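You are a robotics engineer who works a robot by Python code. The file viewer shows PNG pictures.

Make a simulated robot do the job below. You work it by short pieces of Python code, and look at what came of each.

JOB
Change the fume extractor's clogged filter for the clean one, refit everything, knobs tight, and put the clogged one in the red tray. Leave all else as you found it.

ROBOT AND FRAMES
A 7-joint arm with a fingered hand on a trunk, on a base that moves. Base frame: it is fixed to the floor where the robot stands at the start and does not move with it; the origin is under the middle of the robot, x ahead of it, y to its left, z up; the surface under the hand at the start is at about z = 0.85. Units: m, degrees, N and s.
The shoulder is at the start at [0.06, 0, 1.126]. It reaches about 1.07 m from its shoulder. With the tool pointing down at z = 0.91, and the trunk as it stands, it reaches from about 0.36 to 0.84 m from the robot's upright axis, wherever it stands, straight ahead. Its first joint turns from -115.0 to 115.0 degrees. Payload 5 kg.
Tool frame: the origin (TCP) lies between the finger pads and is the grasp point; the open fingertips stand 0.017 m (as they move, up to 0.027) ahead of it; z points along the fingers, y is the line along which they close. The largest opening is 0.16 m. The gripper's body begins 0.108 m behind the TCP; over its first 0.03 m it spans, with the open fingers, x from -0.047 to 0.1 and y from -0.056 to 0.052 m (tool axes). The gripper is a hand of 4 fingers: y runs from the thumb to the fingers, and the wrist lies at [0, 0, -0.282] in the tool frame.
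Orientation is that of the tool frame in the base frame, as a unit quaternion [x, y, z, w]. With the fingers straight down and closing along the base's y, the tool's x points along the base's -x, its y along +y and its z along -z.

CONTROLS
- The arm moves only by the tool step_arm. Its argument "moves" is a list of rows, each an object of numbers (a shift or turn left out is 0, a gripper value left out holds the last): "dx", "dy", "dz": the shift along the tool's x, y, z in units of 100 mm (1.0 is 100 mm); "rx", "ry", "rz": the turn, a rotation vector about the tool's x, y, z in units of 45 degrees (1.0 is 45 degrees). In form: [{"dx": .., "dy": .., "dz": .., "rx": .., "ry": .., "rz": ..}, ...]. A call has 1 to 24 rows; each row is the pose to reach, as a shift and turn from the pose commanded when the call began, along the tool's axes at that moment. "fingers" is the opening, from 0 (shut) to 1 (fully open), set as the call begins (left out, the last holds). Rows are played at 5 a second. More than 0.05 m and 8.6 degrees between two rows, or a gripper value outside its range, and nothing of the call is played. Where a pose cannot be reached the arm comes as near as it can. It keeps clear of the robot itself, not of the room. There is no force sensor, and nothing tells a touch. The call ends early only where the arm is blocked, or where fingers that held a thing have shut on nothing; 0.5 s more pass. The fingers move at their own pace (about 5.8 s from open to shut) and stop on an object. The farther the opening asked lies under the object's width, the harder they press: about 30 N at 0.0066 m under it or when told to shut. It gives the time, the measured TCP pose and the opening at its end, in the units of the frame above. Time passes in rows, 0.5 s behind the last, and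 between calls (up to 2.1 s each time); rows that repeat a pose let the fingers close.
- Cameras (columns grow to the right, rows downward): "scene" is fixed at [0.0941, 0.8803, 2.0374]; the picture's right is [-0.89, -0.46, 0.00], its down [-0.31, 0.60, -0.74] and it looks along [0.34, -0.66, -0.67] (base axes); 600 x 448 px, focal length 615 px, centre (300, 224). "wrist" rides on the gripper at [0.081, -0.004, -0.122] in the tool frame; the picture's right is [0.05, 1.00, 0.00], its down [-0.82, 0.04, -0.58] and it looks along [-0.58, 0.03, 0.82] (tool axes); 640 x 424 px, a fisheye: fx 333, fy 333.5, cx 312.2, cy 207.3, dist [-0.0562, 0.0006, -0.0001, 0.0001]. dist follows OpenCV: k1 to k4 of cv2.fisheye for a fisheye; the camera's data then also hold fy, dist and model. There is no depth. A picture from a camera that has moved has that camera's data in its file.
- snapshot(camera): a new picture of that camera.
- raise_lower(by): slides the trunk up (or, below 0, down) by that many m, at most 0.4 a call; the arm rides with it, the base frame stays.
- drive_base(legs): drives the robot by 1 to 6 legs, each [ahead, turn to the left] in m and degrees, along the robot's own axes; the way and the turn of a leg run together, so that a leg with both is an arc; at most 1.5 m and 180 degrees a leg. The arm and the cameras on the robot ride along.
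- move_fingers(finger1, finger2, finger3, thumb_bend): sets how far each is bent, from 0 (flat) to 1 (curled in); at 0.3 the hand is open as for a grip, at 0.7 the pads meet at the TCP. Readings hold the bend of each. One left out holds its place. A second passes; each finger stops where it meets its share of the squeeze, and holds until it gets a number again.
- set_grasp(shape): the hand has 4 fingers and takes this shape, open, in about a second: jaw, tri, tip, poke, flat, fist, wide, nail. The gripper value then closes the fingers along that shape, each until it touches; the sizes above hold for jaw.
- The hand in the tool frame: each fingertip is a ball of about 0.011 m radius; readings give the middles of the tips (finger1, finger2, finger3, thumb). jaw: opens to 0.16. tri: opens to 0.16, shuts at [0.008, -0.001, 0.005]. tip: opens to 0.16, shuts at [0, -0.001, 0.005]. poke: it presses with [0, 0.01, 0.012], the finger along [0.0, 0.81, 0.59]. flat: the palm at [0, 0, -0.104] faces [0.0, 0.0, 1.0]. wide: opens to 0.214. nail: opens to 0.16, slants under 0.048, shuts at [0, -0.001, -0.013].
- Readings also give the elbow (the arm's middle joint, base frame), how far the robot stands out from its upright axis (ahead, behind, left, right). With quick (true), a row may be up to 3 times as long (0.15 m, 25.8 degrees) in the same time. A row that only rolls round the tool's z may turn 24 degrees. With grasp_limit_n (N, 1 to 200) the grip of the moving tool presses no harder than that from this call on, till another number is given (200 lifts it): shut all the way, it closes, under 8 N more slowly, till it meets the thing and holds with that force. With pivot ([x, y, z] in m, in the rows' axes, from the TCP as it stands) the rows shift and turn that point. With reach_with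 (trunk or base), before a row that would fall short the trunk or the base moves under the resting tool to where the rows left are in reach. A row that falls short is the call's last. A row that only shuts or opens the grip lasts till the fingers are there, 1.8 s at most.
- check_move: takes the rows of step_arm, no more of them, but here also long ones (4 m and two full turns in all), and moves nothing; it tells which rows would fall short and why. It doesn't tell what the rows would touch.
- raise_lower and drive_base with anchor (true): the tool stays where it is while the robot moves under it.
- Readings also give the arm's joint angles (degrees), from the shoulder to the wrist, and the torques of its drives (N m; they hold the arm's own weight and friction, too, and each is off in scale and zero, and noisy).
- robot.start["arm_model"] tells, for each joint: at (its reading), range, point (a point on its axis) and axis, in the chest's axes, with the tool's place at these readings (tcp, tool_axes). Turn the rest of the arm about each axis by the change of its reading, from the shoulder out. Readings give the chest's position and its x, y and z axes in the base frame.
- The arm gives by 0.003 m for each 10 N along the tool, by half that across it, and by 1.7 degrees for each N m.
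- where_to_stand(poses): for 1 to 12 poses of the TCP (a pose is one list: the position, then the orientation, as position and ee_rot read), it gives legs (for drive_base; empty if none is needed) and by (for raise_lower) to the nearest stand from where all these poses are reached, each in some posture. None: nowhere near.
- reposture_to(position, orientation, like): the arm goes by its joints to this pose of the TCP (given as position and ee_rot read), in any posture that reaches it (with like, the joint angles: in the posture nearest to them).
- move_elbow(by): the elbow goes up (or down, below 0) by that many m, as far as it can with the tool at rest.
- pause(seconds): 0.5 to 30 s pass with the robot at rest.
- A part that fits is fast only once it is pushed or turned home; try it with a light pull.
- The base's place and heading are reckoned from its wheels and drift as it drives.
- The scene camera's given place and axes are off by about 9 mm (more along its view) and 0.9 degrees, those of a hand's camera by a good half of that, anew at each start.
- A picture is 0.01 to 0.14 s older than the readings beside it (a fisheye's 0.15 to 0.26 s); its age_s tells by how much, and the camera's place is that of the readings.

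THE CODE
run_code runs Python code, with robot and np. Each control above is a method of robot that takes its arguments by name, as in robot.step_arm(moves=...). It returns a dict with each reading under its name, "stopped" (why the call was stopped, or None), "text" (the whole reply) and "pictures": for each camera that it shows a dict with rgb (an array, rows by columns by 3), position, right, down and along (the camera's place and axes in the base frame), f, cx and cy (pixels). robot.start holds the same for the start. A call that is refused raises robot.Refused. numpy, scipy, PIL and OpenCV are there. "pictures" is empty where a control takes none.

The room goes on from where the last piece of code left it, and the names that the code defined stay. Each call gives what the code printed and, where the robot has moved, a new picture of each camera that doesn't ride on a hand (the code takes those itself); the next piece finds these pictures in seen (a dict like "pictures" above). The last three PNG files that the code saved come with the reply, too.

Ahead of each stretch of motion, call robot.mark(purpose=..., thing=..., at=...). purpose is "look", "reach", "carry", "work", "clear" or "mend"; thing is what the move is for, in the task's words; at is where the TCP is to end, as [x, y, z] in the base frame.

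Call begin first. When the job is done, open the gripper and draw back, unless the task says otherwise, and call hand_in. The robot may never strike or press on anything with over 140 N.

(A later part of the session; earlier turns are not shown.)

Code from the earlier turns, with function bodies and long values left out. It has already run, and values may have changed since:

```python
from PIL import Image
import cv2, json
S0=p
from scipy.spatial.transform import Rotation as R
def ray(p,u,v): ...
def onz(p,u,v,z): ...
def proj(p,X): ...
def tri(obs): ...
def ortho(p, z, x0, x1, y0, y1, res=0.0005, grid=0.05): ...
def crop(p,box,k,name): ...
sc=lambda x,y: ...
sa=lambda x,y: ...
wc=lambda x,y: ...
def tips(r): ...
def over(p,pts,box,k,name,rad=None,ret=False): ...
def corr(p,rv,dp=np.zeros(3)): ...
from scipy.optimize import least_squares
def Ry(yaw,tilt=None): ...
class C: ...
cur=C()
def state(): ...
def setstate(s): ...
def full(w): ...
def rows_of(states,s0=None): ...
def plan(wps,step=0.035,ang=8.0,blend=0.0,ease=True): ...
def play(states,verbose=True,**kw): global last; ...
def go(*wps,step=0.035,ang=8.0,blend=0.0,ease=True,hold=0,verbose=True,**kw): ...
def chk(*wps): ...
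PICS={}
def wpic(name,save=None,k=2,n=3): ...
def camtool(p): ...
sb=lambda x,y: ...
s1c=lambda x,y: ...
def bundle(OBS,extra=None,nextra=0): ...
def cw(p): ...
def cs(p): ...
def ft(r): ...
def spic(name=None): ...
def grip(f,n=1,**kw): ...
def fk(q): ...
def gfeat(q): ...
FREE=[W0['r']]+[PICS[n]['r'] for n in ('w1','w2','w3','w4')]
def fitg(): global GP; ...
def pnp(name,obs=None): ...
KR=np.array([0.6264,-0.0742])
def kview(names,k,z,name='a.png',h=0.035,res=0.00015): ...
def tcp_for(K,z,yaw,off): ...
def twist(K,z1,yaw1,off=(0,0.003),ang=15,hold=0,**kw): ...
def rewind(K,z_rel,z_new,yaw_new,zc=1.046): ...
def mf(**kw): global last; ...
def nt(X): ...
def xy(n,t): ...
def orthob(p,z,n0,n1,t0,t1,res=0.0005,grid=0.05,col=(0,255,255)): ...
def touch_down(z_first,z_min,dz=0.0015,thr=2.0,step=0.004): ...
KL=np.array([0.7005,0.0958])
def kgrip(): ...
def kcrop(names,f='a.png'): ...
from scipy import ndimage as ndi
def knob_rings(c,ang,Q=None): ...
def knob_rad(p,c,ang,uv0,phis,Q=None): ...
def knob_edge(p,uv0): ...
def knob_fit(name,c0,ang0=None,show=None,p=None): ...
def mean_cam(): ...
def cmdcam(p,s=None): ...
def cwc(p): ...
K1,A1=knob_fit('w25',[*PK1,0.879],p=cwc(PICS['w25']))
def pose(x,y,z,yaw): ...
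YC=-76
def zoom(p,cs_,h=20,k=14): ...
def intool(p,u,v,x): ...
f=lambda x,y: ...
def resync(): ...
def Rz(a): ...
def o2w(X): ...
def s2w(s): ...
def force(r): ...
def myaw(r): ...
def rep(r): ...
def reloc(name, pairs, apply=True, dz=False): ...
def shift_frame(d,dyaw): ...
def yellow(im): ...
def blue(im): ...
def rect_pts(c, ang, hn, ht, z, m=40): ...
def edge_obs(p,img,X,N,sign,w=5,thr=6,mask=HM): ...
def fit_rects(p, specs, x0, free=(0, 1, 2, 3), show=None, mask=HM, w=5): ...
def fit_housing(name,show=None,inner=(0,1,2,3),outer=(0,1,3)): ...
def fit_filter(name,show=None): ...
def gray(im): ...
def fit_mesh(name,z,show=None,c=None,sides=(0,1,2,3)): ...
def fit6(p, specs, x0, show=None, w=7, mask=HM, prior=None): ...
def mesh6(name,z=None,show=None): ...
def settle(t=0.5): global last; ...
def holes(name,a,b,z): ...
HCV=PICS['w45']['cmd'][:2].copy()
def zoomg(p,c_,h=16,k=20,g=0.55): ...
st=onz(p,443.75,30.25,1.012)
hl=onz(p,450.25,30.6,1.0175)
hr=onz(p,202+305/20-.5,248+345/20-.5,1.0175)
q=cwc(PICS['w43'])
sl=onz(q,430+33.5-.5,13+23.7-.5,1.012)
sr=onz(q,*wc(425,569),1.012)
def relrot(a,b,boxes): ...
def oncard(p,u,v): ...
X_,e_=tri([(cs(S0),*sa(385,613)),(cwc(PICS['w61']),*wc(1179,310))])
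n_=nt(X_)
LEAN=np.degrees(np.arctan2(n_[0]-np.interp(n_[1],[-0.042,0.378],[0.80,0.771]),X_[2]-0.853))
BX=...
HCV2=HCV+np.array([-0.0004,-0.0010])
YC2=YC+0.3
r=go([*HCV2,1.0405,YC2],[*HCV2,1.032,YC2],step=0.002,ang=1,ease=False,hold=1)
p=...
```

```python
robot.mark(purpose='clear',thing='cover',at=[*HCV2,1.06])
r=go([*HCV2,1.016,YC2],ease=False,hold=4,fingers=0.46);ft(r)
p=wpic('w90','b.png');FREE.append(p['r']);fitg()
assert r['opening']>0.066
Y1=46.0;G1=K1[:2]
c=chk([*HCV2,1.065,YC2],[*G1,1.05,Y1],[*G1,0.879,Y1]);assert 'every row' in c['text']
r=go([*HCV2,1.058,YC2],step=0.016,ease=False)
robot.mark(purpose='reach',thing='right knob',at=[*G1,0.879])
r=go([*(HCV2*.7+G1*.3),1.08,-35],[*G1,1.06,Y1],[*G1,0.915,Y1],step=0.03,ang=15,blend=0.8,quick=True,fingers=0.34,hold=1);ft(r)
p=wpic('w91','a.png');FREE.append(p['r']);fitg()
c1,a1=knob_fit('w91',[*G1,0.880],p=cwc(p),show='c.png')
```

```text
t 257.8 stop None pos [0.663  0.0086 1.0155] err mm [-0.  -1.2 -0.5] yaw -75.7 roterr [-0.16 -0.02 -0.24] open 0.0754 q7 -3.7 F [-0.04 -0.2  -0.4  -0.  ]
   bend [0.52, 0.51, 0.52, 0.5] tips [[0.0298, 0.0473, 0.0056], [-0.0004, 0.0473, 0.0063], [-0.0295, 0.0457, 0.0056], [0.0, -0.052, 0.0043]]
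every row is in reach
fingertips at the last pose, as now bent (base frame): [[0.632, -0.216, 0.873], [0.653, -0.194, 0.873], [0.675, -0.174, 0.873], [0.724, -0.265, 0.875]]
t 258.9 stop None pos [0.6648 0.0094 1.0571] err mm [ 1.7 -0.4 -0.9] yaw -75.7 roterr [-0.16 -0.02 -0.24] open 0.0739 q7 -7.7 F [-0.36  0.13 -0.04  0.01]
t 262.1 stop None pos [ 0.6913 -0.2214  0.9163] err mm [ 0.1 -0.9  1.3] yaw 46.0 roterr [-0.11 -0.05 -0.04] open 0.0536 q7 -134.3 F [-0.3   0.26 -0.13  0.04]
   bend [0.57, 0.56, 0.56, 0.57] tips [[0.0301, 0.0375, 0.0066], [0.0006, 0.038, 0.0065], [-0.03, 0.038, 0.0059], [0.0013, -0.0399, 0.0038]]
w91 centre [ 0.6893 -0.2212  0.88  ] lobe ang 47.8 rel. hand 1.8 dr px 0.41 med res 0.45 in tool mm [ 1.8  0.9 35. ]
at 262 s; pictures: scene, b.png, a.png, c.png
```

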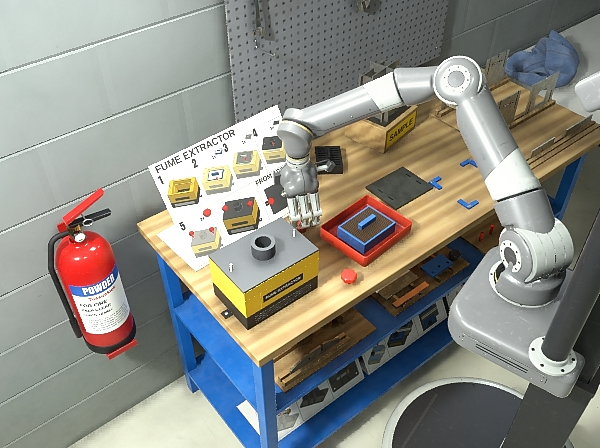

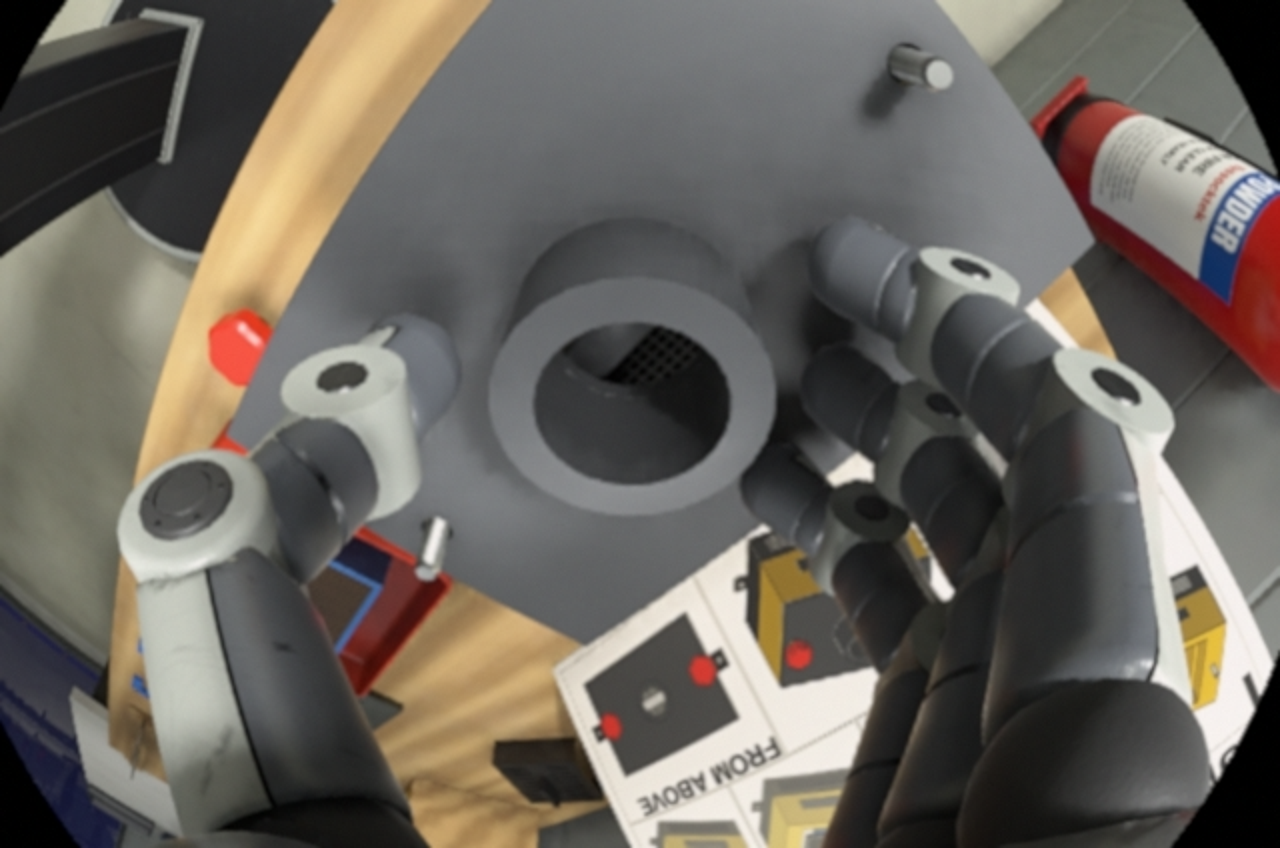

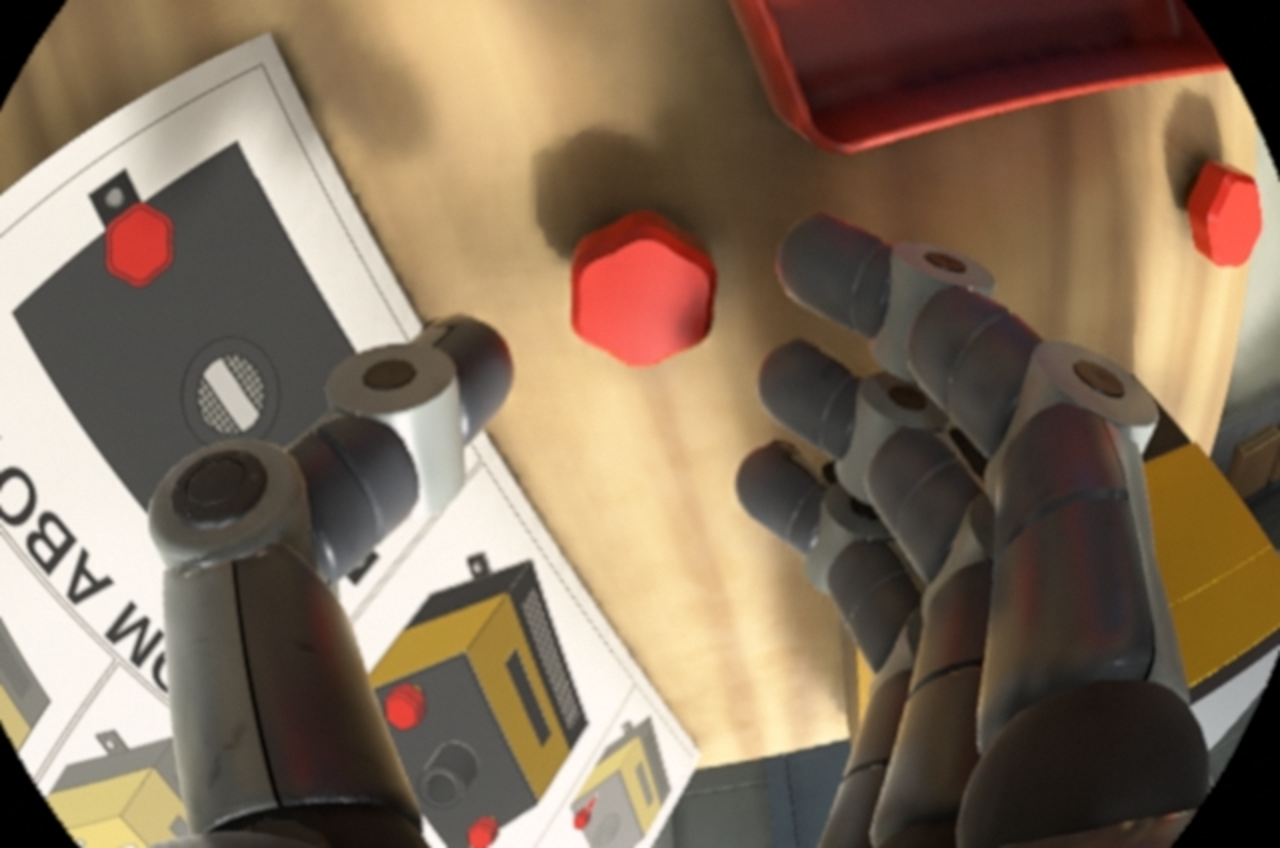

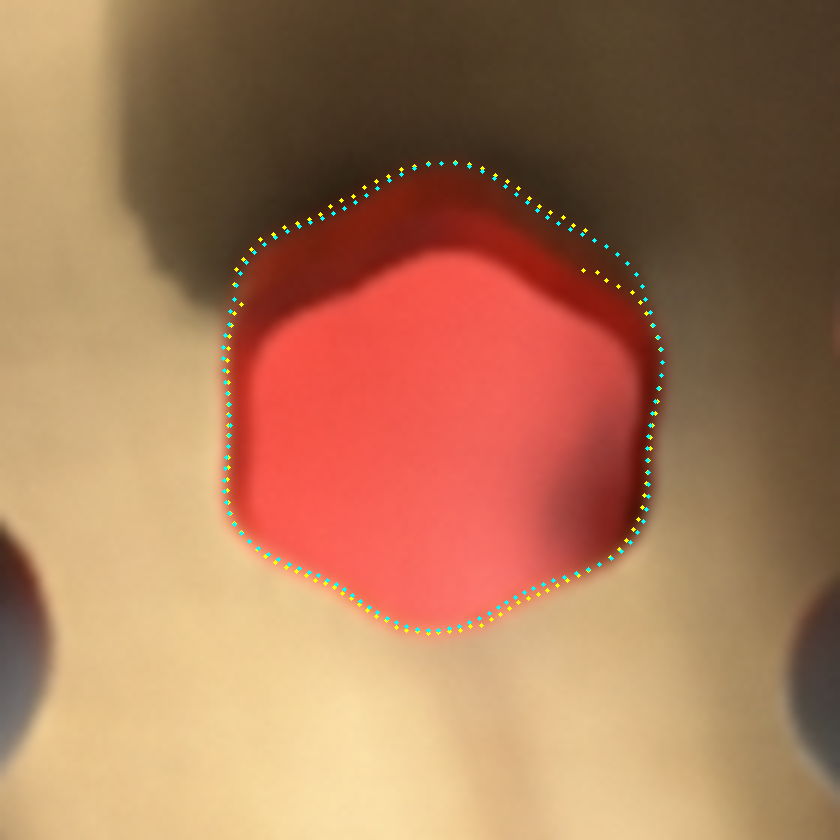

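```python
Y1=47.0
G1=(c1-Ry(Y1).apply([0.0003,-0.0013,0]))[:2]
r=go([*G1,0.90,Y1],[*G1,0.879,Y1],step=0.011,blend=0.5,hold=2,fingers=0.29);ft(r)
p=wpic('w92')
c1,a1=knob_fit('w92',[*G1,0.880],p=cwc(p),show='c.png')
```

```text
t 263.6 stop None pos [ 0.6872 -0.2191  0.8799] err mm [-1.4  1.   0.9] yaw 47.0 roterr [-0.26  0.01 -0.02] open 0.0464 q7 -131.8 F [-0.25  0.19  0.86 -0.02]
   bend [0.58, 0.58, 0.59, 0.58] tips [[0.0298, 0.0341, 0.0072], [-0.0006, 0.0339, 0.0072], [-0.0305, 0.033, 0.0061], [0.0003, -0.0364, 0.0037]]
w92 centre [ 0.6901 -0.2214  0.88  ] lobe ang 47.3 rel. hand 0.3 dr px 1.13 med res 0.38 in tool mm [-0.1 -2.  -1. ]
at 264 s; pictures: scene, c.png
```

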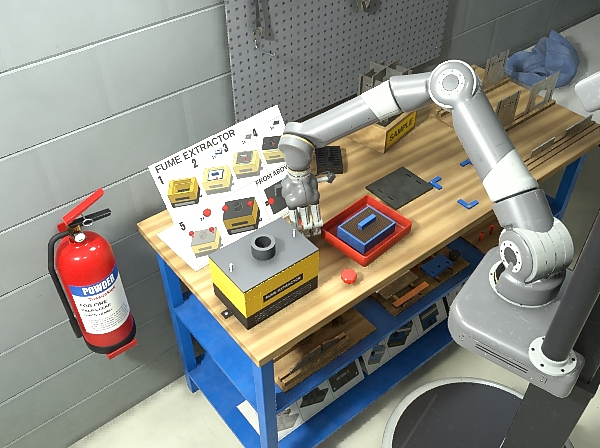

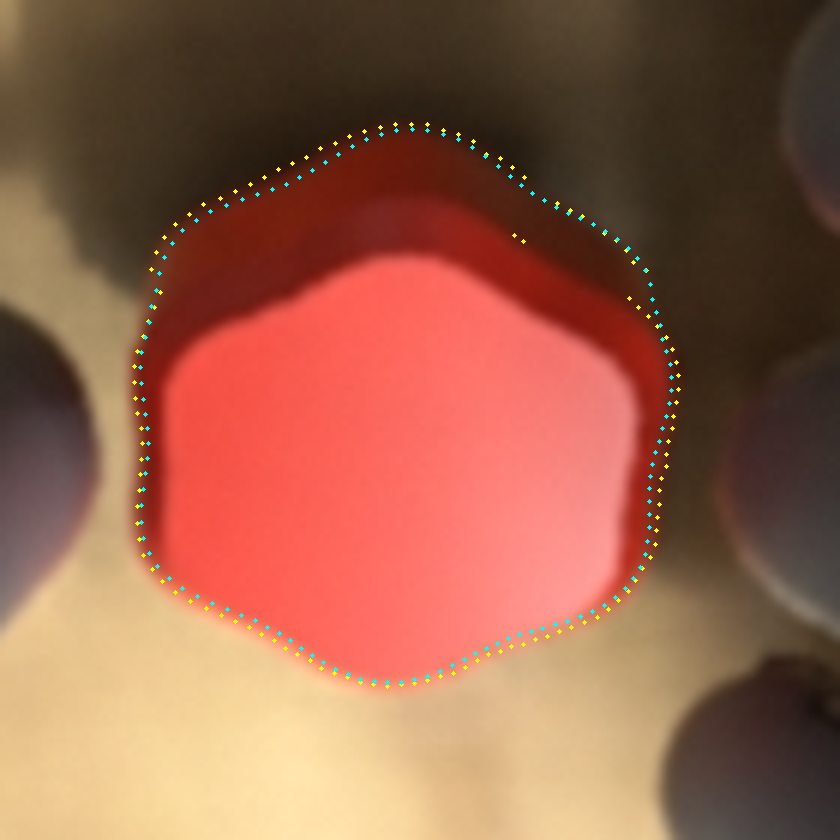

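```python
r=mf(finger2=0.70,thumb_bend=0.631);wpic('w93')
robot.mark(purpose='carry',thing='right knob',at=[*KR,1.024])
r=go([*G1,0.90,Y1],step=0.007,ease=False,hold=1);ft(r);wpic('w94')
kcrop(['w92','w93','w94'])
```

```text
t 264.9 stop None pos [ 0.6872 -0.2199  0.882 ] err mm [-1.3  0.2  3. ] yaw 47.0 roterr [-0.1  -0.05 -0.17] open 0.0506 q7 -132.0 F [-0.74  0.79 -5.14 -0.04]
   bend [0.58, 0.58, 0.59, 0.64] tips [[0.0298, 0.0341, 0.0072], [-0.0002, 0.0311, 0.0103], [-0.0305, 0.033, 0.0061], [0.0004, -0.0235, 0.0041]]
t 265.8 stop None pos [ 0.6886 -0.2191  0.9002] err mm [0.1 0.9 0.2] yaw 47.0 roterr [-0.26  0.01 -0.02] open 0.0503 q7 -133.6 F [-0.32  0.05  1.01  0.05]
   bend [0.58, 0.58, 0.59, 0.64] tips [[0.0298, 0.0341, 0.0072], [0.0001, 0.0329, 0.011], [-0.0305, 0.033, 0.0061], [0.0004, -0.0235, 0.0041]]
at 266 s; pictures: scene, a.png
```

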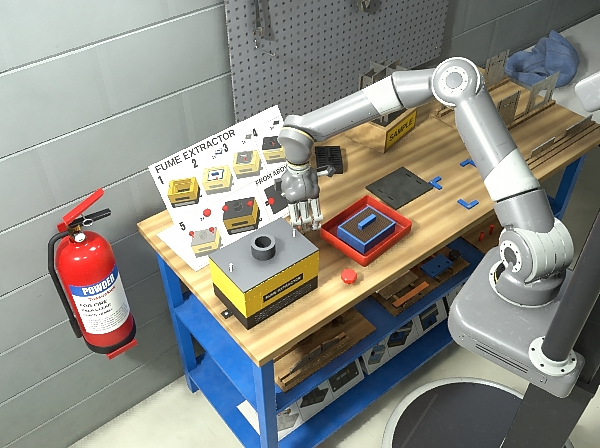

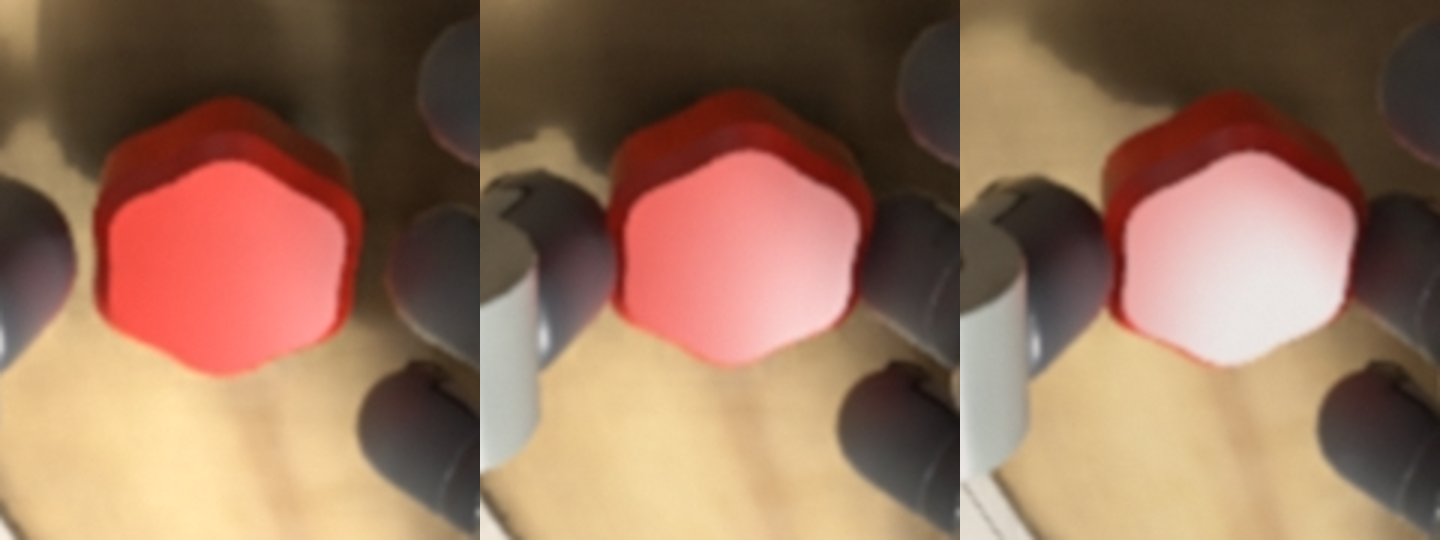

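```python
H1=(np.r_[KR,0]-Ry(Y1).apply([0,0.003,0]))[:2]
r=go([*G1,1.075,Y1],[*H1,1.075,Y1],[*H1,1.062,Y1],step=0.028,blend=1.0,hold=3);ft(r)
p=wpic('w95','a.png');FREE.append(p['r']);fitg()
Image.fromarray(np.hstack([over(PICS[n],None,(260,100,390,250),5,None,ret=True) for n in('w30','w95')])).save('b.png')
crop(spic('s95'),(255,180,335,260),14,'c.png')
```

```text
t 269.0 stop None pos [ 0.6291 -0.0767  1.0607] err mm [ 0.5 -0.5 -1.3] yaw 47.0 roterr [ 0.06  0.15 -0.27] open 0.0502 q7 -129.4 F [-0.3  -0.03  0.42  0.06]
   bend [0.58, 0.58, 0.59, 0.64] tips [[0.0298, 0.0341, 0.0072], [0.0001, 0.0329, 0.011], [-0.0305, 0.033, 0.0061], [0.0004, -0.0235, 0.0041]]
at 269 s; pictures: scene, a.png, b.png, c.png
```

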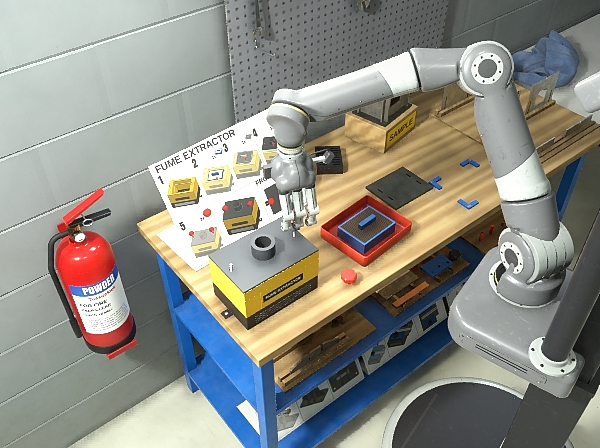

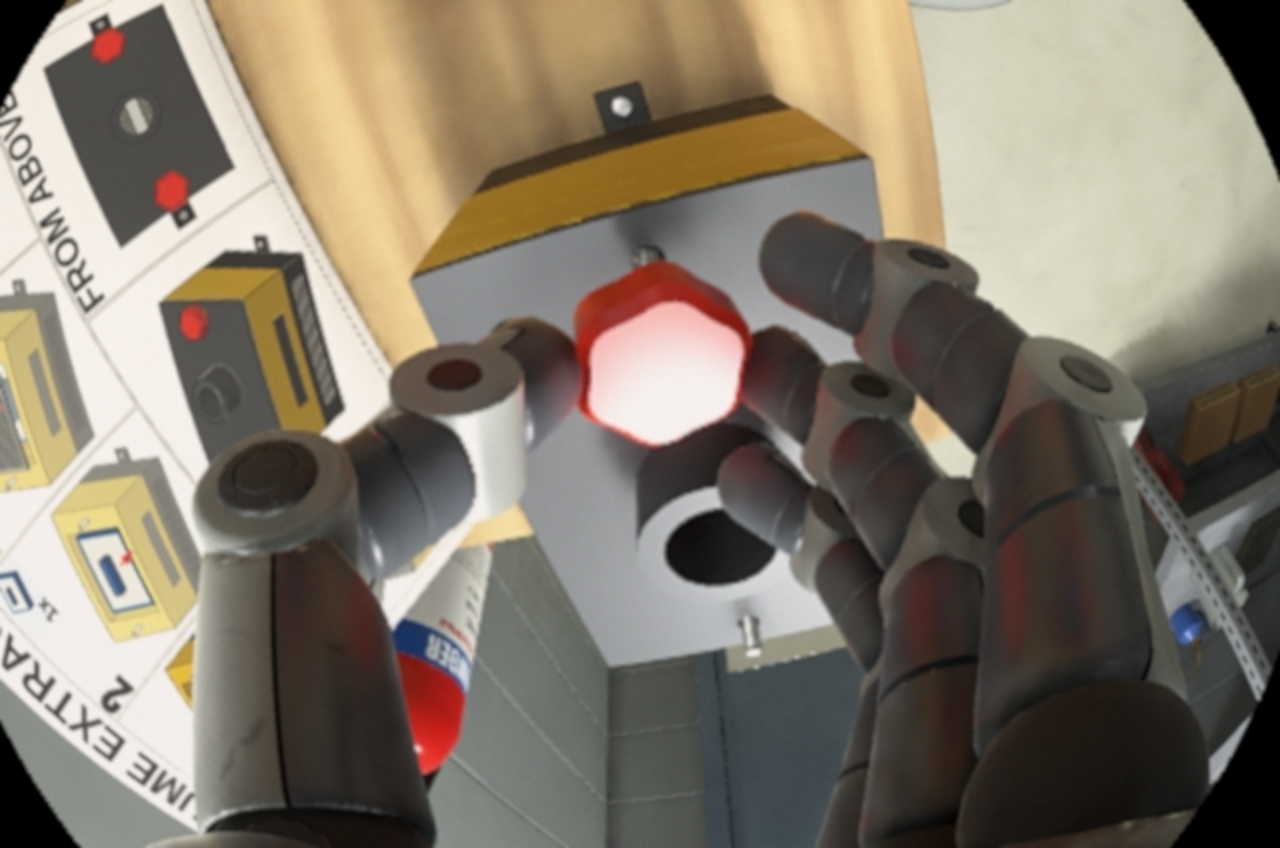

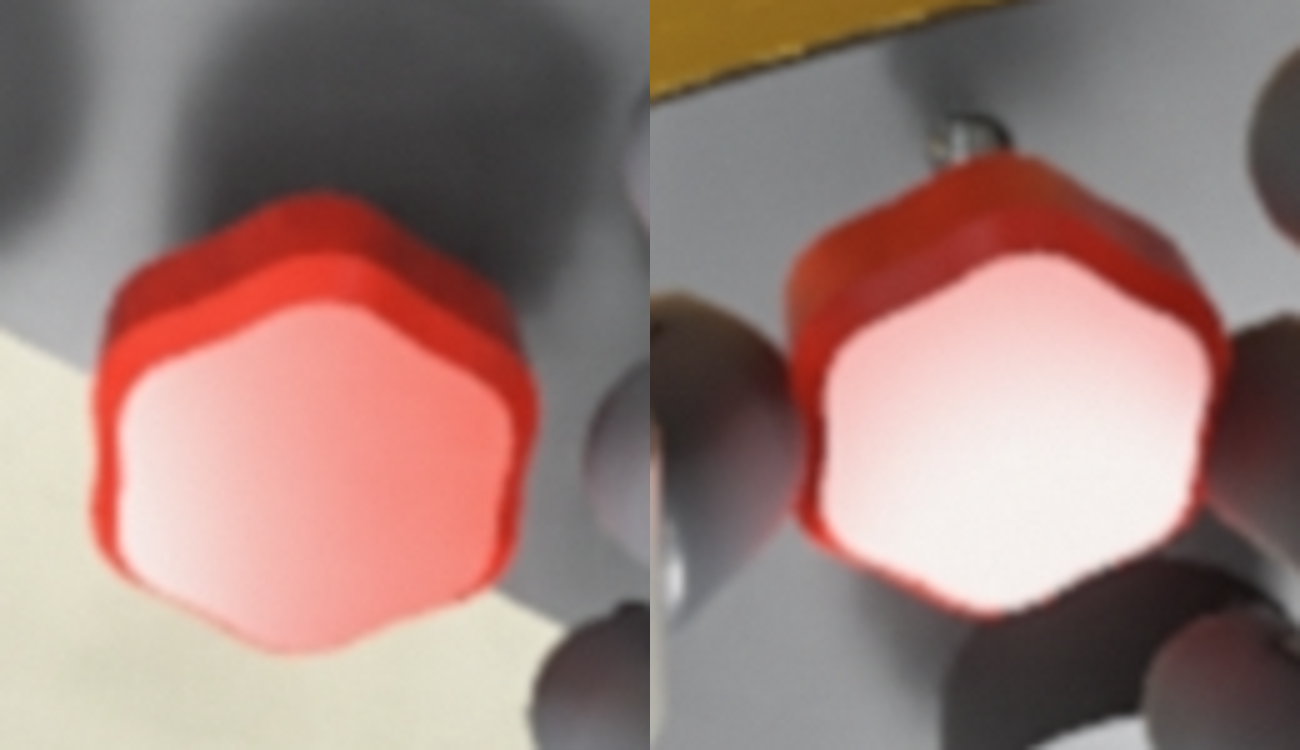

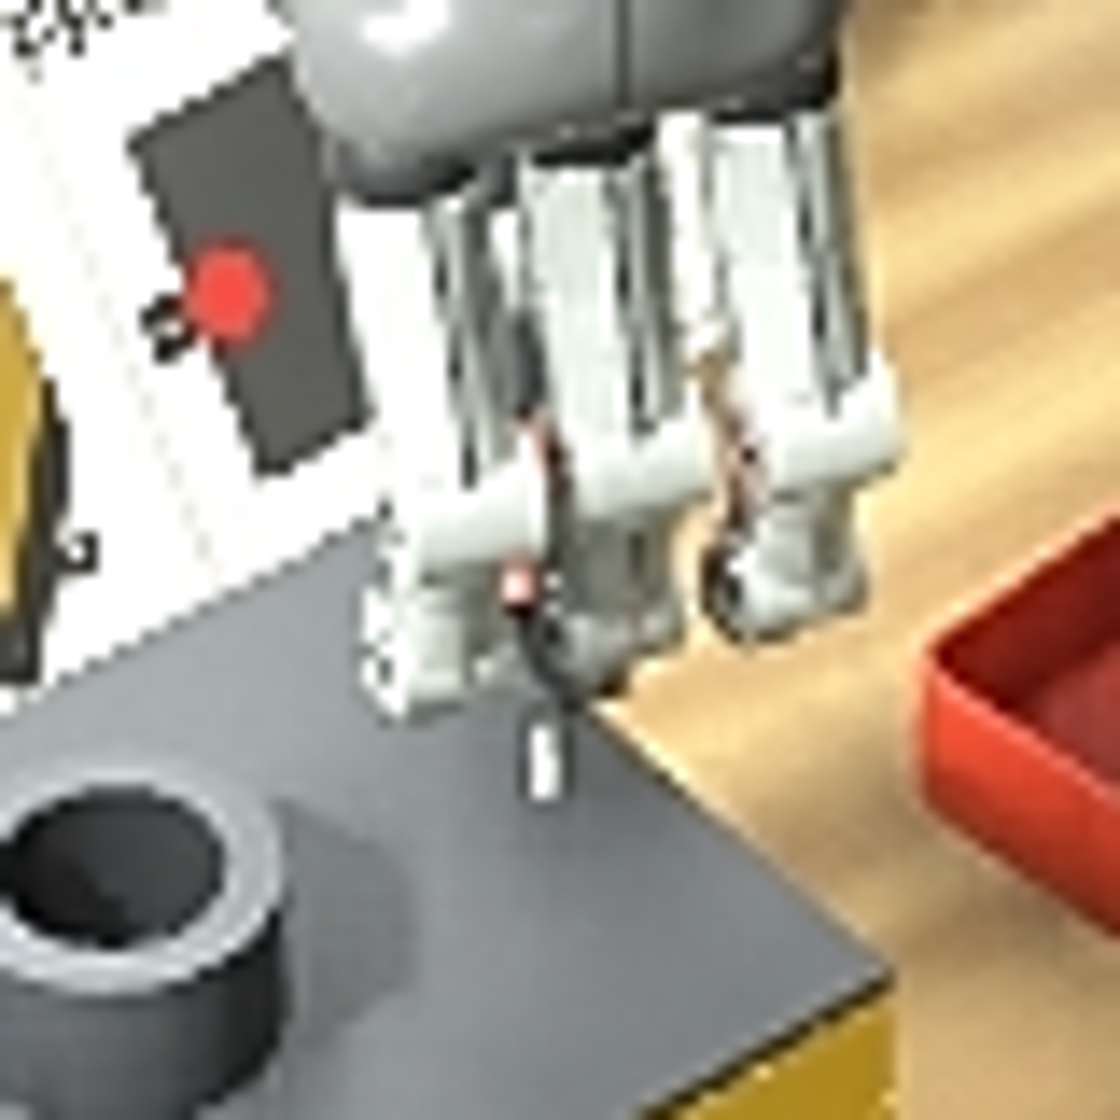

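```python
SH=np.array([19.9,1.2,0.0,17.4,1.05,2.8,15.0]) # r0,a,b,rt,at,d1,d2 (mm)
TH=np.linspace(0,2*np.pi,144,endpoint=False);PH=np.linspace(-np.pi,np.pi,144,endpoint=False)
def krings(y,sh):
    c=y[:3];Q=R.from_rotvec(np.radians([y[4],y[5],0]));u=6*(TH-np.radians(y[3]));r=(sh[0]+sh[1]*np.cos(u)+sh[2]*np.cos(2*u))/1000;rt=(sh[3]+sh[4]*np.cos(u)+sh[2]*np.cos(2*u))/1000
    return [c+Q.apply(np.stack([rr*np.cos(TH),rr*np.sin(TH),np.full_like(TH,-d/1000)],-1)) for rr,d in((rt,0),(r,sh[5]),(r,(2*sh[5]+sh[6])/3),(r,(sh[5]+2*sh[6])/3),(r,sh[6]))]
def kpred(p,y,sh,uv0):
    out=[]
    for ring in krings(y,sh):
        d=proj(p,ring)-uv0;a=np.arctan2(d[:,1],d[:,0]);o=np.argsort(a);out.append(np.interp(PH,a[o],np.hypot(*d.T)[o],period=2*np.pi))
    return out[0],np.max(out,0)
def kobs(p,y,sh,uv0,w):
    im=p['rgb'].astype(float);G=im[...,1]*.7+im[...,0]*.3;CHR=im[...,0]-im[...,1]-np.maximum(im[...,1]-im[...,2],0)*.5
    t,s=kpred(p,y,sh,uv0);res=[]
    for img,rr in((G,t),(CHR,s)):
        o=[]
        for ph,r_ in zip(PH,rr):
            q=np.arange(r_-w-2,r_+w+2,.1);v=ndi.map_coordinates(img,[uv0[1]+q*np.sin(ph),uv0[0]+q*np.cos(ph)],order=1);g=-ndi.gaussian_filter1d(v,8,order=1)*10
            j=np.argmax(g[20:-20])+20;o.append(q[j] if g[j]>5 and 20<j<len(q)-21 else np.nan)
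        res.append(np.array(o))
    res[1][s-t<2.5]=np.nan;res[0][s-t<1.0]=np.nan
    return np.concatenate(res)
KSC=np.array([1e-3,1e-3,1e-3,1,1,1])
def knob6(name,y0,free=(0,1,2,3,4,5),show=None,sh=None,quiet=False):
    sh=SH if sh is None else sh;p=cwc(PICS[name]);y=np.array(y0,float);free=list(free)
    for w in(7,4,2.5):
        uv0=proj(p,y[:3]-[0,0,0.003])[0];ob=kobs(p,y,sh,uv0,w);ok=~np.isnan(ob)
        def f(d): z=y.copy();z[free]+=d*KSC[free];return (np.concatenate(kpred(p,z,sh,uv0))-ob)[ok]
        s=least_squares(f,np.zeros(len(free)),loss='cauchy',f_scale=0.5);y[free]+=s.x*KSC[free]
    if show:
        box=(int(uv0[0]-65),int(uv0[1]-65),int(uv0[0]+65),int(uv0[1]+65));k=7;im=over(p,None,box,k,None,ret=True);pr=np.concatenate(kpred(p,y,sh,uv0))
        for ph,a,b in zip(np.r_[PH,PH],ob,pr):
            for rr,col in((a,(255,255,0)),(b,(0,120,255))):
                if not np.isnan(rr): q=(uv0+rr*np.array([np.cos(ph),np.sin(ph)])+.5-box[:2])*k;cv2.circle(im,(int(q[0]),int(q[1])),2,col,-1)
        Image.fromarray(im).save(show)
    s0=PICS[name]['cmd'];Ri=Ry(s0[3],s0[4:7]).inv()
    if not quiet: print(name,'top',y[:3],'ang %.1f'%y[3],'tilt',np.round(y[4:],1),'tool mm',np.round(Ri.apply(y[:3]-s0[:3])*1000,1),'tilt(tool)',np.round(Ri.apply([y[4],y[5],0])[:2],1),'n',ok.sum(),'med %.2f'%np.median(np.abs(s.fun)))
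    return y,(p,uv0,ob,ok)
UP={'w30':[*KL,1.0225,35.5],'w32':[*KL,1.0235,23.6],'w35':[*KL,1.0246,19.7],'w17':[*KR,1.0246,26.4],'w14':[*KR,1.0236,35.7],'w10':[*KR,1.0225,36],'w31':[*KL,1.0235,25],'w9':[*KR,1.0225,36]}
for it in range(2):
    D={n:knob6(n,v+[0,0],free=(0,1,3),quiet=True) for n,v in UP.items()}
    def f(x):
        res=[]
        for i,(y,(p,uv0,ob,ok)) in enumerate(D.values()):
            z=y.copy();z[:4]+=x[7+4*i:11+4*i]*KSC[:4];res+=[(np.concatenate(kpred(p,z,SH+x[:7],uv0))-ob)[ok],[x[9+4*i]*.5]]
        return np.concatenate(res)
    s=least_squares(f,np.zeros(7+4*len(D)),loss='cauchy',f_scale=0.5,max_nfev=15);SH=SH+s.x[:7];print(SH,np.median(np.abs(s.fun)))
for n,v in UP.items(): knob6(n,D[n][0])
knob6('w92',[*c1,47,0,0])
s0=state();y0=np.r_[s0[:3]+Ry(Y1).apply([0,0.005,0.002]),Y1,0,0]
yk,_=knob6('w95',y0,show='a.png')
```

```text
[20.2786  0.9864 -0.008  17.5597  0.8512  2.8368 16.0605] 0.14699269766524026
[20.2718  0.988  -0.007  17.5522  0.8514  2.8063 16.0577] 0.17005162565971688
w30 top [0.6991 0.0988 1.0227] ang 35.5 tilt [0.1 0.2] tool mm [-3.1  1.1 -1.7] tilt(tool) [-0.2 -0.1] n 210 med 0.10
w32 top [0.7008 0.0973 1.0225] ang 23.0 tilt [-0.1 -0.1] tool mm [-1.6 -0.3 -0.5] tilt(tool) [0.1 0.1] n 217 med 0.20
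w35 top [0.6974 0.095  1.0239] ang 20.4 tilt [ 0.1 -0.1] tool mm [-1.9  2.6 -0.1] tilt(tool) [0.2 0. ] n 209 med 0.10
w17 top [ 0.6262 -0.0735  1.025 ] ang 25.7 tilt [ 0.2 -0.9] tool mm [-0.7  0.3  0.5] tilt(tool) [ 0.8 -0.2] n 237 med 0.19
w14 top [ 0.6266 -0.0744  1.0237] ang 35.3 tilt [ 0.1 -0.6] tool mm [ 0.2 -0.2 -2.2] tilt(tool) [ 0.7 -0. ] n 230 med 0.11
w10 top [ 0.6264 -0.0739  1.0231] ang 36.0 tilt [-0.1 -0.6] tool mm [-0.3 -0.1 -1.9] tilt(tool) [0.6 0.1] n 227 med 0.12
w31 top [0.7022 0.0957 1.0228] ang 23.5 tilt [-0.6  0. ] tool mm [-1.3 -1.1  1.2] tilt(tool) [0.5 0.4] n 195 med 0.20
w9 top [ 0.6282 -0.0755  1.0241] ang 36.0 tilt [0.1 0.1] tool mm [-0.2 -2.5 -2.1] tilt(tool) [-0.2  0. ] n 217 med 0.18
w92 top [ 0.6906 -0.2212  0.88  ] ang 47.7 tilt [ 0.2 -0. ] tool mm [-0.6 -2.3 -1. ] tilt(tool) [-0.2 -0.2] n 195 med 0.19
w95 top [ 0.6242 -0.0728  1.0615] ang 47.5 tilt [-3.9 -6.1] tool mm [0.5 5.6 0.5] tilt(tool) [ 7.2 -1.3] n 214 med 0.12
at 269 s; pictures: a.png
```

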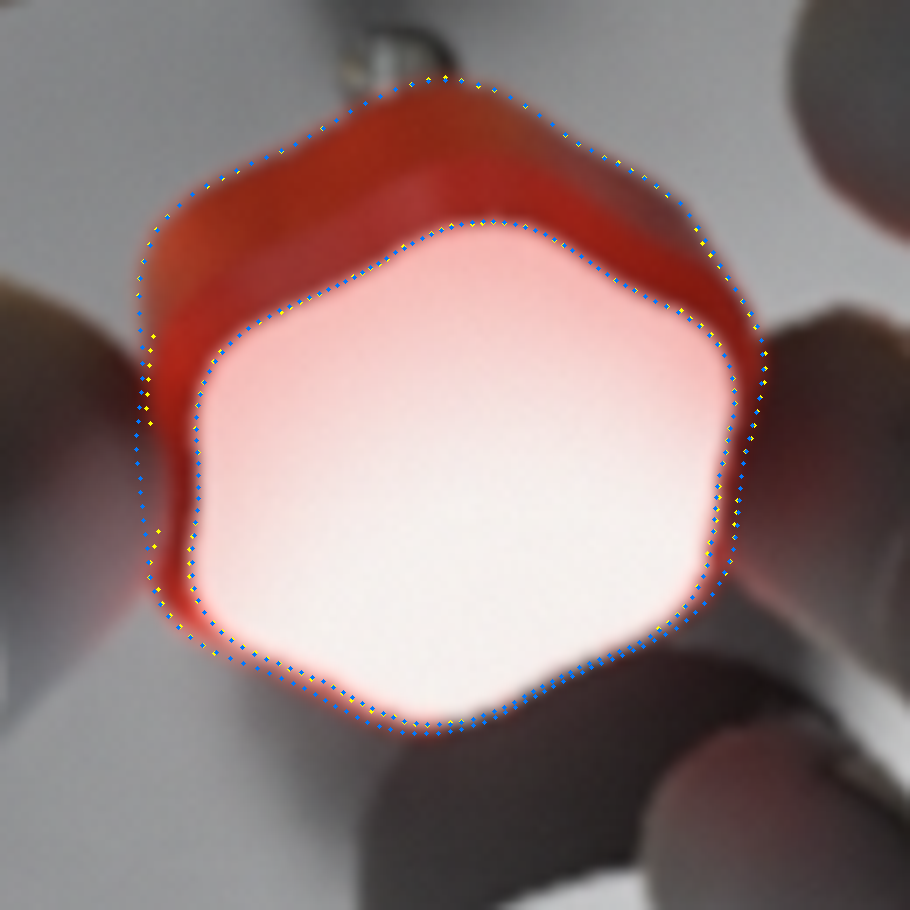

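```python
def fit_cover(name,show=None,tside=3):
    p=cwc(PICS[name]);im=p['rgb'].astype(float);ch=(im[...,0]-im[...,2]);
    return fit_rects(p,[(0.075,0.110,0.994,ch,1,(0,1)),(0.075,0.110,0.994,im[...,2],-1 if tside==3 else 1,(tside,))]+([(0.075,0.110,0.994,im[...,2],-1,(2,))] if tside==3 else []),[0.603,0.272,0.3,0],show=show,w=7)
def rel_to_cover(X,cv):
    d=nt(X)-cv[:2];a=np.radians(cv[2]);return np.array([d[0]*np.cos(a)+d[1]*np.sin(a),-d[0]*np.sin(a)+d[1]*np.cos(a),X[2]-0.994-cv[3]])
cv=fit_cover('w9','a.png');y,_=knob6('w9',D['w9'][0]);print('w9 knob rel cover',rel_to_cover(y[:3],cv))
for n,z,a in(('w15',1.0246,23),('w16',1.0246,23)):
    cv=fit_cover(n);y,_=knob6(n,[*KR,z,a,0,0]);print(n,'knob rel cover',rel_to_cover(y[:3],cv))
cv=fit_cover('w95','b.png');p=cwc(PICS['w95'])
print('hole',rel_to_cover(onz(p,260+(970-650)/5-.5,100+152/5-.5,0.994+cv[3]),cv),'left stud top',rel_to_cover(onz(p,*wc(753,652),1.012+cv[3]),cv))
Image.fromarray(np.vstack([np.hstack([zoomg(PICS[n],c_,20,10,.8) for n,c_ in row]) for row in([('w42',(450,33)),('w90',(458,33)),('w95',(324,132))],[('w42',(218,266)),('w90',(218,270)),('w95',(375,316))])])).save('c.png')
```

```text
fit [0.6051 0.2724 0.3913 0.0002] n [8, 10, 14] rms 0.18
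w9 top [ 0.6282 -0.0755  1.0241] ang 36.0 tilt [0.1 0.1] tool mm [-0.2 -2.5 -2.1] tilt(tool) [-0.2  0. ] n 217 med 0.18
w9 knob rel cover [ 0.0008 -0.0922  0.03  ]
  fit [0.6032 0.2747 0.7749 0.0032] n [8, 9, 14] rms 0.26
w15 top [ 0.6281 -0.0724  1.0267] ang 26.3 tilt [-0.1  0.4] tool mm [-2.4  0.5 -1.2] tilt(tool) [-0.1  0.4] n 175 med 0.15
w15 knob rel cover [ 0.0007 -0.0917  0.0294]
  fit [0.604  0.2741 0.7687 0.0055] n [8, 10, 14] rms 0.26
w16 top [ 0.6284 -0.073   1.0288] ang 26.2 tilt [-0.2 -0. ] tool mm [-2.3 -0.2  0.7] tilt(tool) [0.2 0.1] n 176 med 0.16
w16 knob rel cover [ 0.0004 -0.0915  0.0294]
  fit [0.6029 0.2722 0.4499 0.002 ] n [8, 40, 21] rms 0.18
hole [ 0.0001 -0.093  -0.    ] left stud top [0.0002 0.0917 0.018 ]
at 269 s; pictures: a.png, b.png, c.png
```

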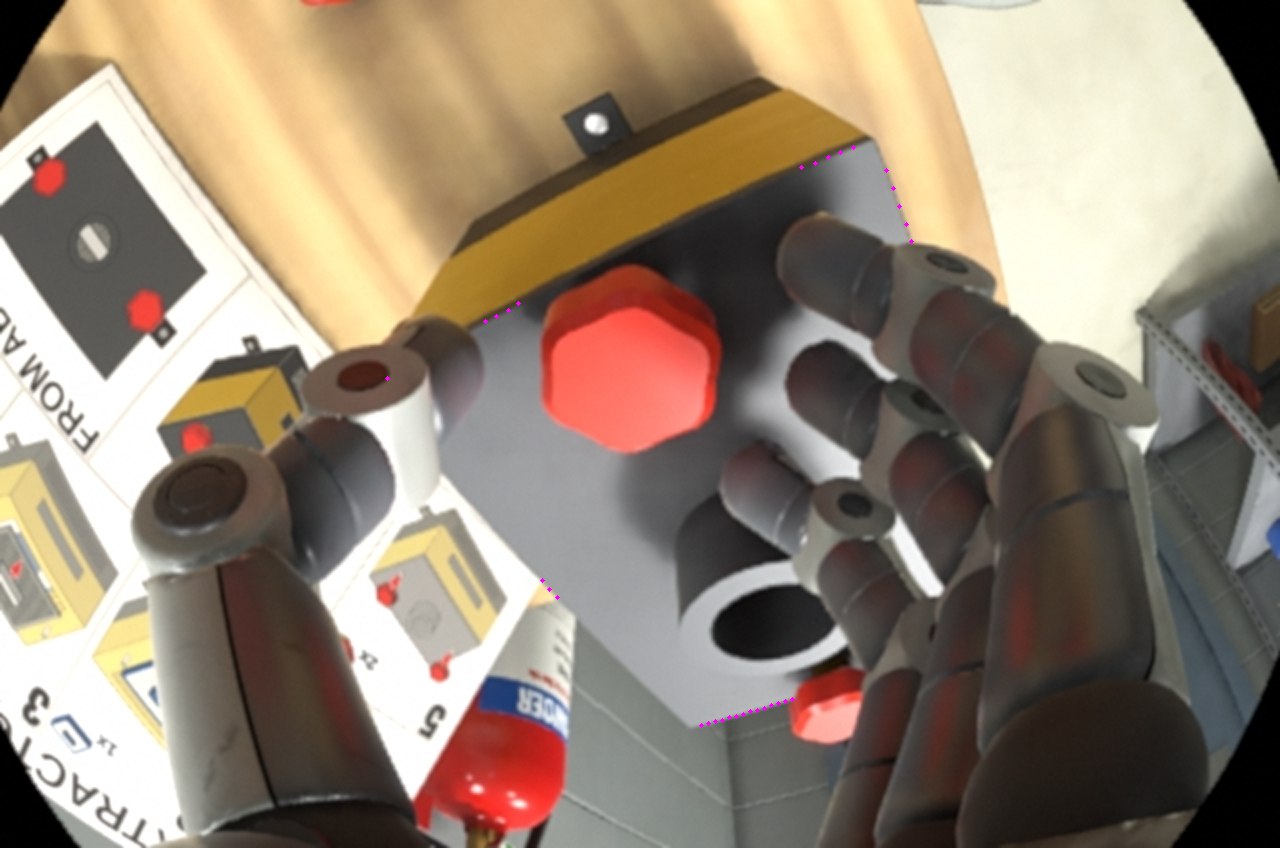

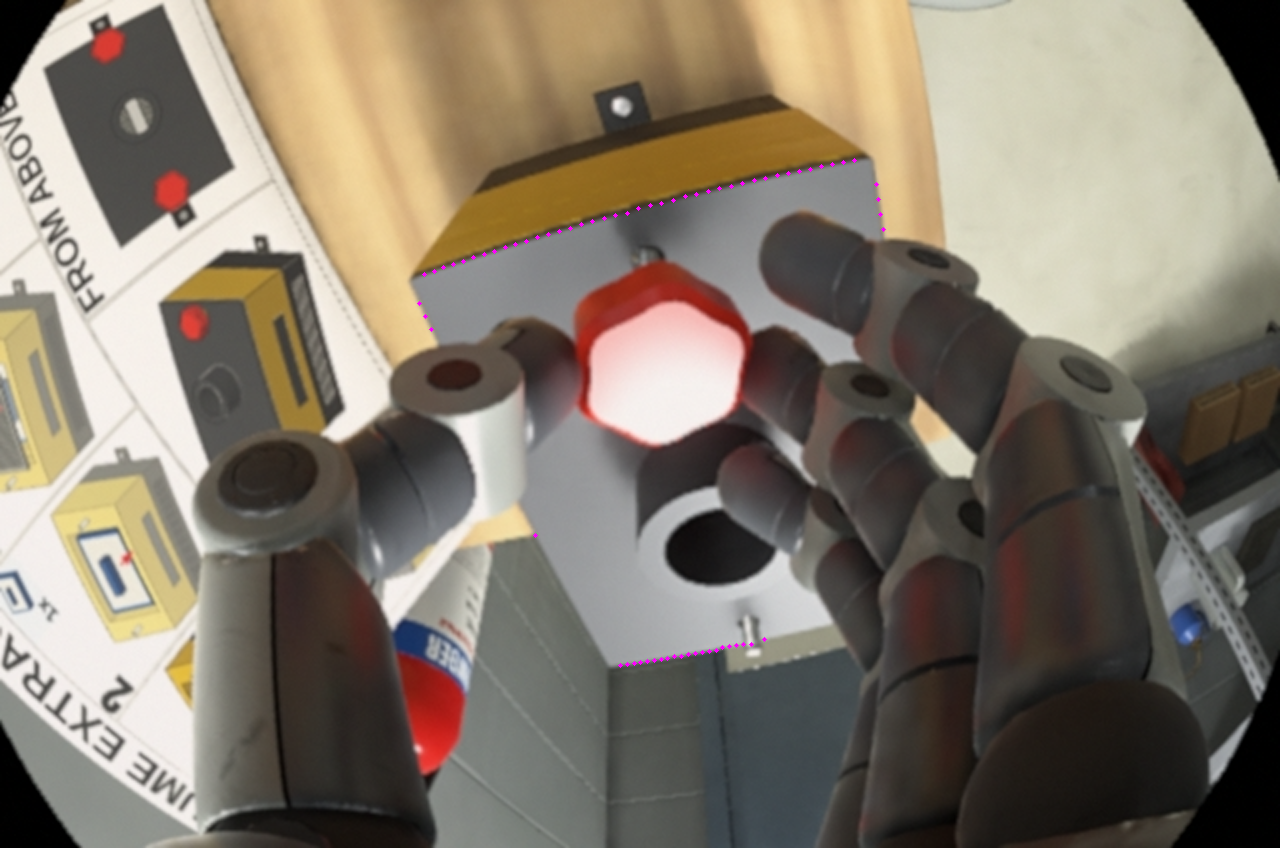

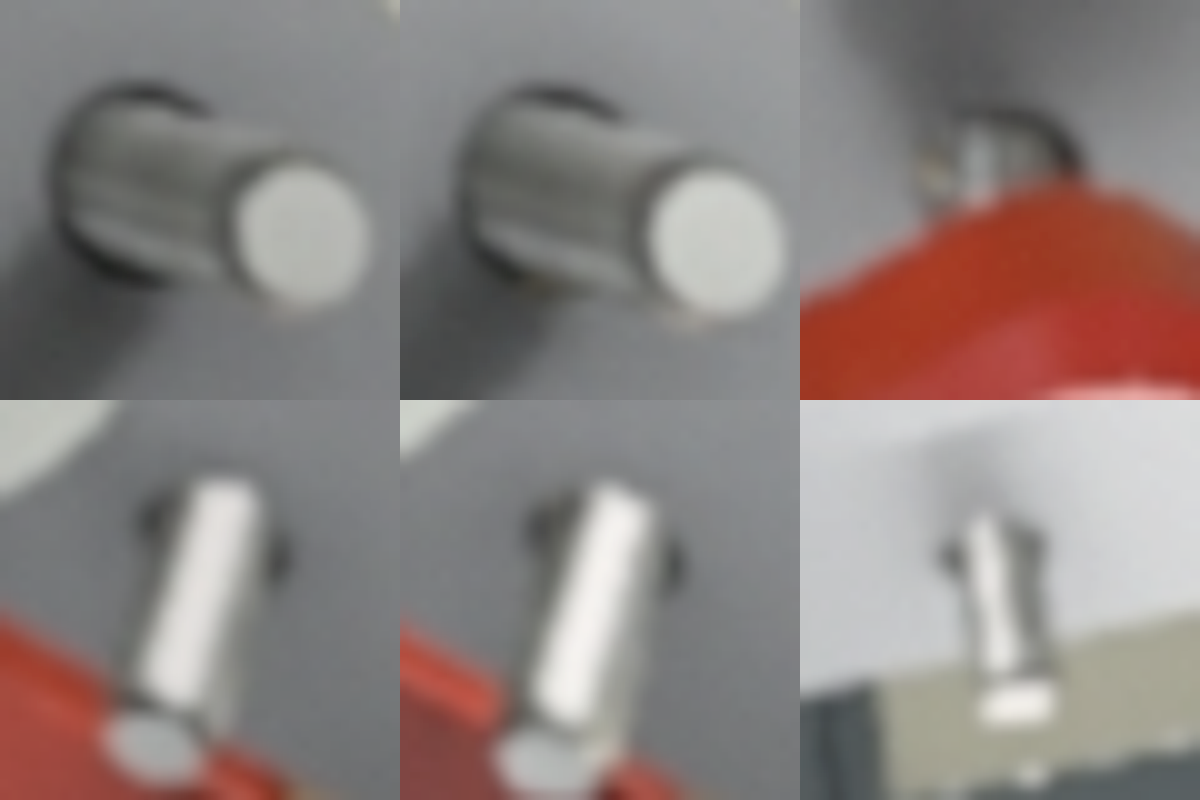

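```python
HK=0.0275
def kin_hand(name,y):
    s=PICS[name]['cmd'];Ri=Ry(s[3],s[4:7]).inv();ax=R.from_rotvec(np.radians([y[4],y[5],0])).apply([0,0,1])
    return Ri.apply(y[:3]-HK*ax-s[:3]),Ri.apply(ax)
def pose_for(bot_t,ax_t,target,yaw):
    a=Ry(yaw).apply(ax_t);v=np.cross(a,[0,0,1]);tilt=np.degrees(v/np.linalg.norm(v)*np.arcsin(np.linalg.norm(v)))
    return np.r_[np.array(target)-Ry(yaw,tilt).apply(bot_t),yaw,tilt]
def stud_from(cv,rel):
    a=np.radians(cv[2]);return xy(*(cv[:2]+[rel[0]*np.cos(a)-rel[1]*np.sin(a),rel[0]*np.sin(a)+rel[1]*np.cos(a)]))
def kguess(bot_t,ax_t,ang):
    s=state();Rt=Ry(s[3],s[4:7]);a=Rt.apply(ax_t);v=np.degrees(np.cross([0,0,1],a));return np.r_[s[:3]+Rt.apply(bot_t)+HK*a,ang,v[:2]]
RELR=(0.0003,-0.0925)
bt,at=kin_hand('w95',yk);SR=stud_from(cv,RELR);print(bt,at,SR)
s=pose_for(bt,at,[*SR,1.018],Y1);print(s)
r=go(s,step=0.006,ang=2.5,hold=3);ft(r)
wpic('w96')
cv=fit_cover('w96','b.png');yk,_=knob6('w96',kguess(bt,at,47.5),show='a.png');bt,at=kin_hand('w96',yk)
bot=cur.p+Ry(cur.yaw,cur.tilt).apply(bt);print('bottom rel cover',rel_to_cover(bot,cv))
```

```text
[-0.0002  0.0022  0.0278] [ 0.0229  0.1245 -0.9919] [ 0.6256 -0.0749]
[ 0.6301 -0.0784  1.0453 47.      3.9154  6.1316 -0.    ]
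t 270.5 stop None pos [ 0.6312 -0.078   1.0441] err mm [ 1.1  0.4 -1.2] yaw 47.0 roterr [-0.13  0.06 -0.17] open 0.0502 q7 -134.7 F [-0.06 -0.2  -0.21 -0.  ]
   bend [0.58, 0.58, 0.59, 0.64] tips [[0.0298, 0.0341, 0.0072], [0.0001, 0.0329, 0.011], [-0.0305, 0.033, 0.0061], [0.0004, -0.0235, 0.0041]]
  fit [0.6025 0.2723 0.5329 0.0034] n [8, 29, 23] rms 0.23
w96 top [ 0.6257 -0.0749  1.0453] ang 47.6 tilt [-0.3  0.1] tool mm [0.4 5.6 0.7] tilt(tool) [0.1 0.3] n 212 med 0.20
bottom rel cover [ 0.0006 -0.0927  0.0204]
at 271 s; pictures: scene, b.png, a.png
```

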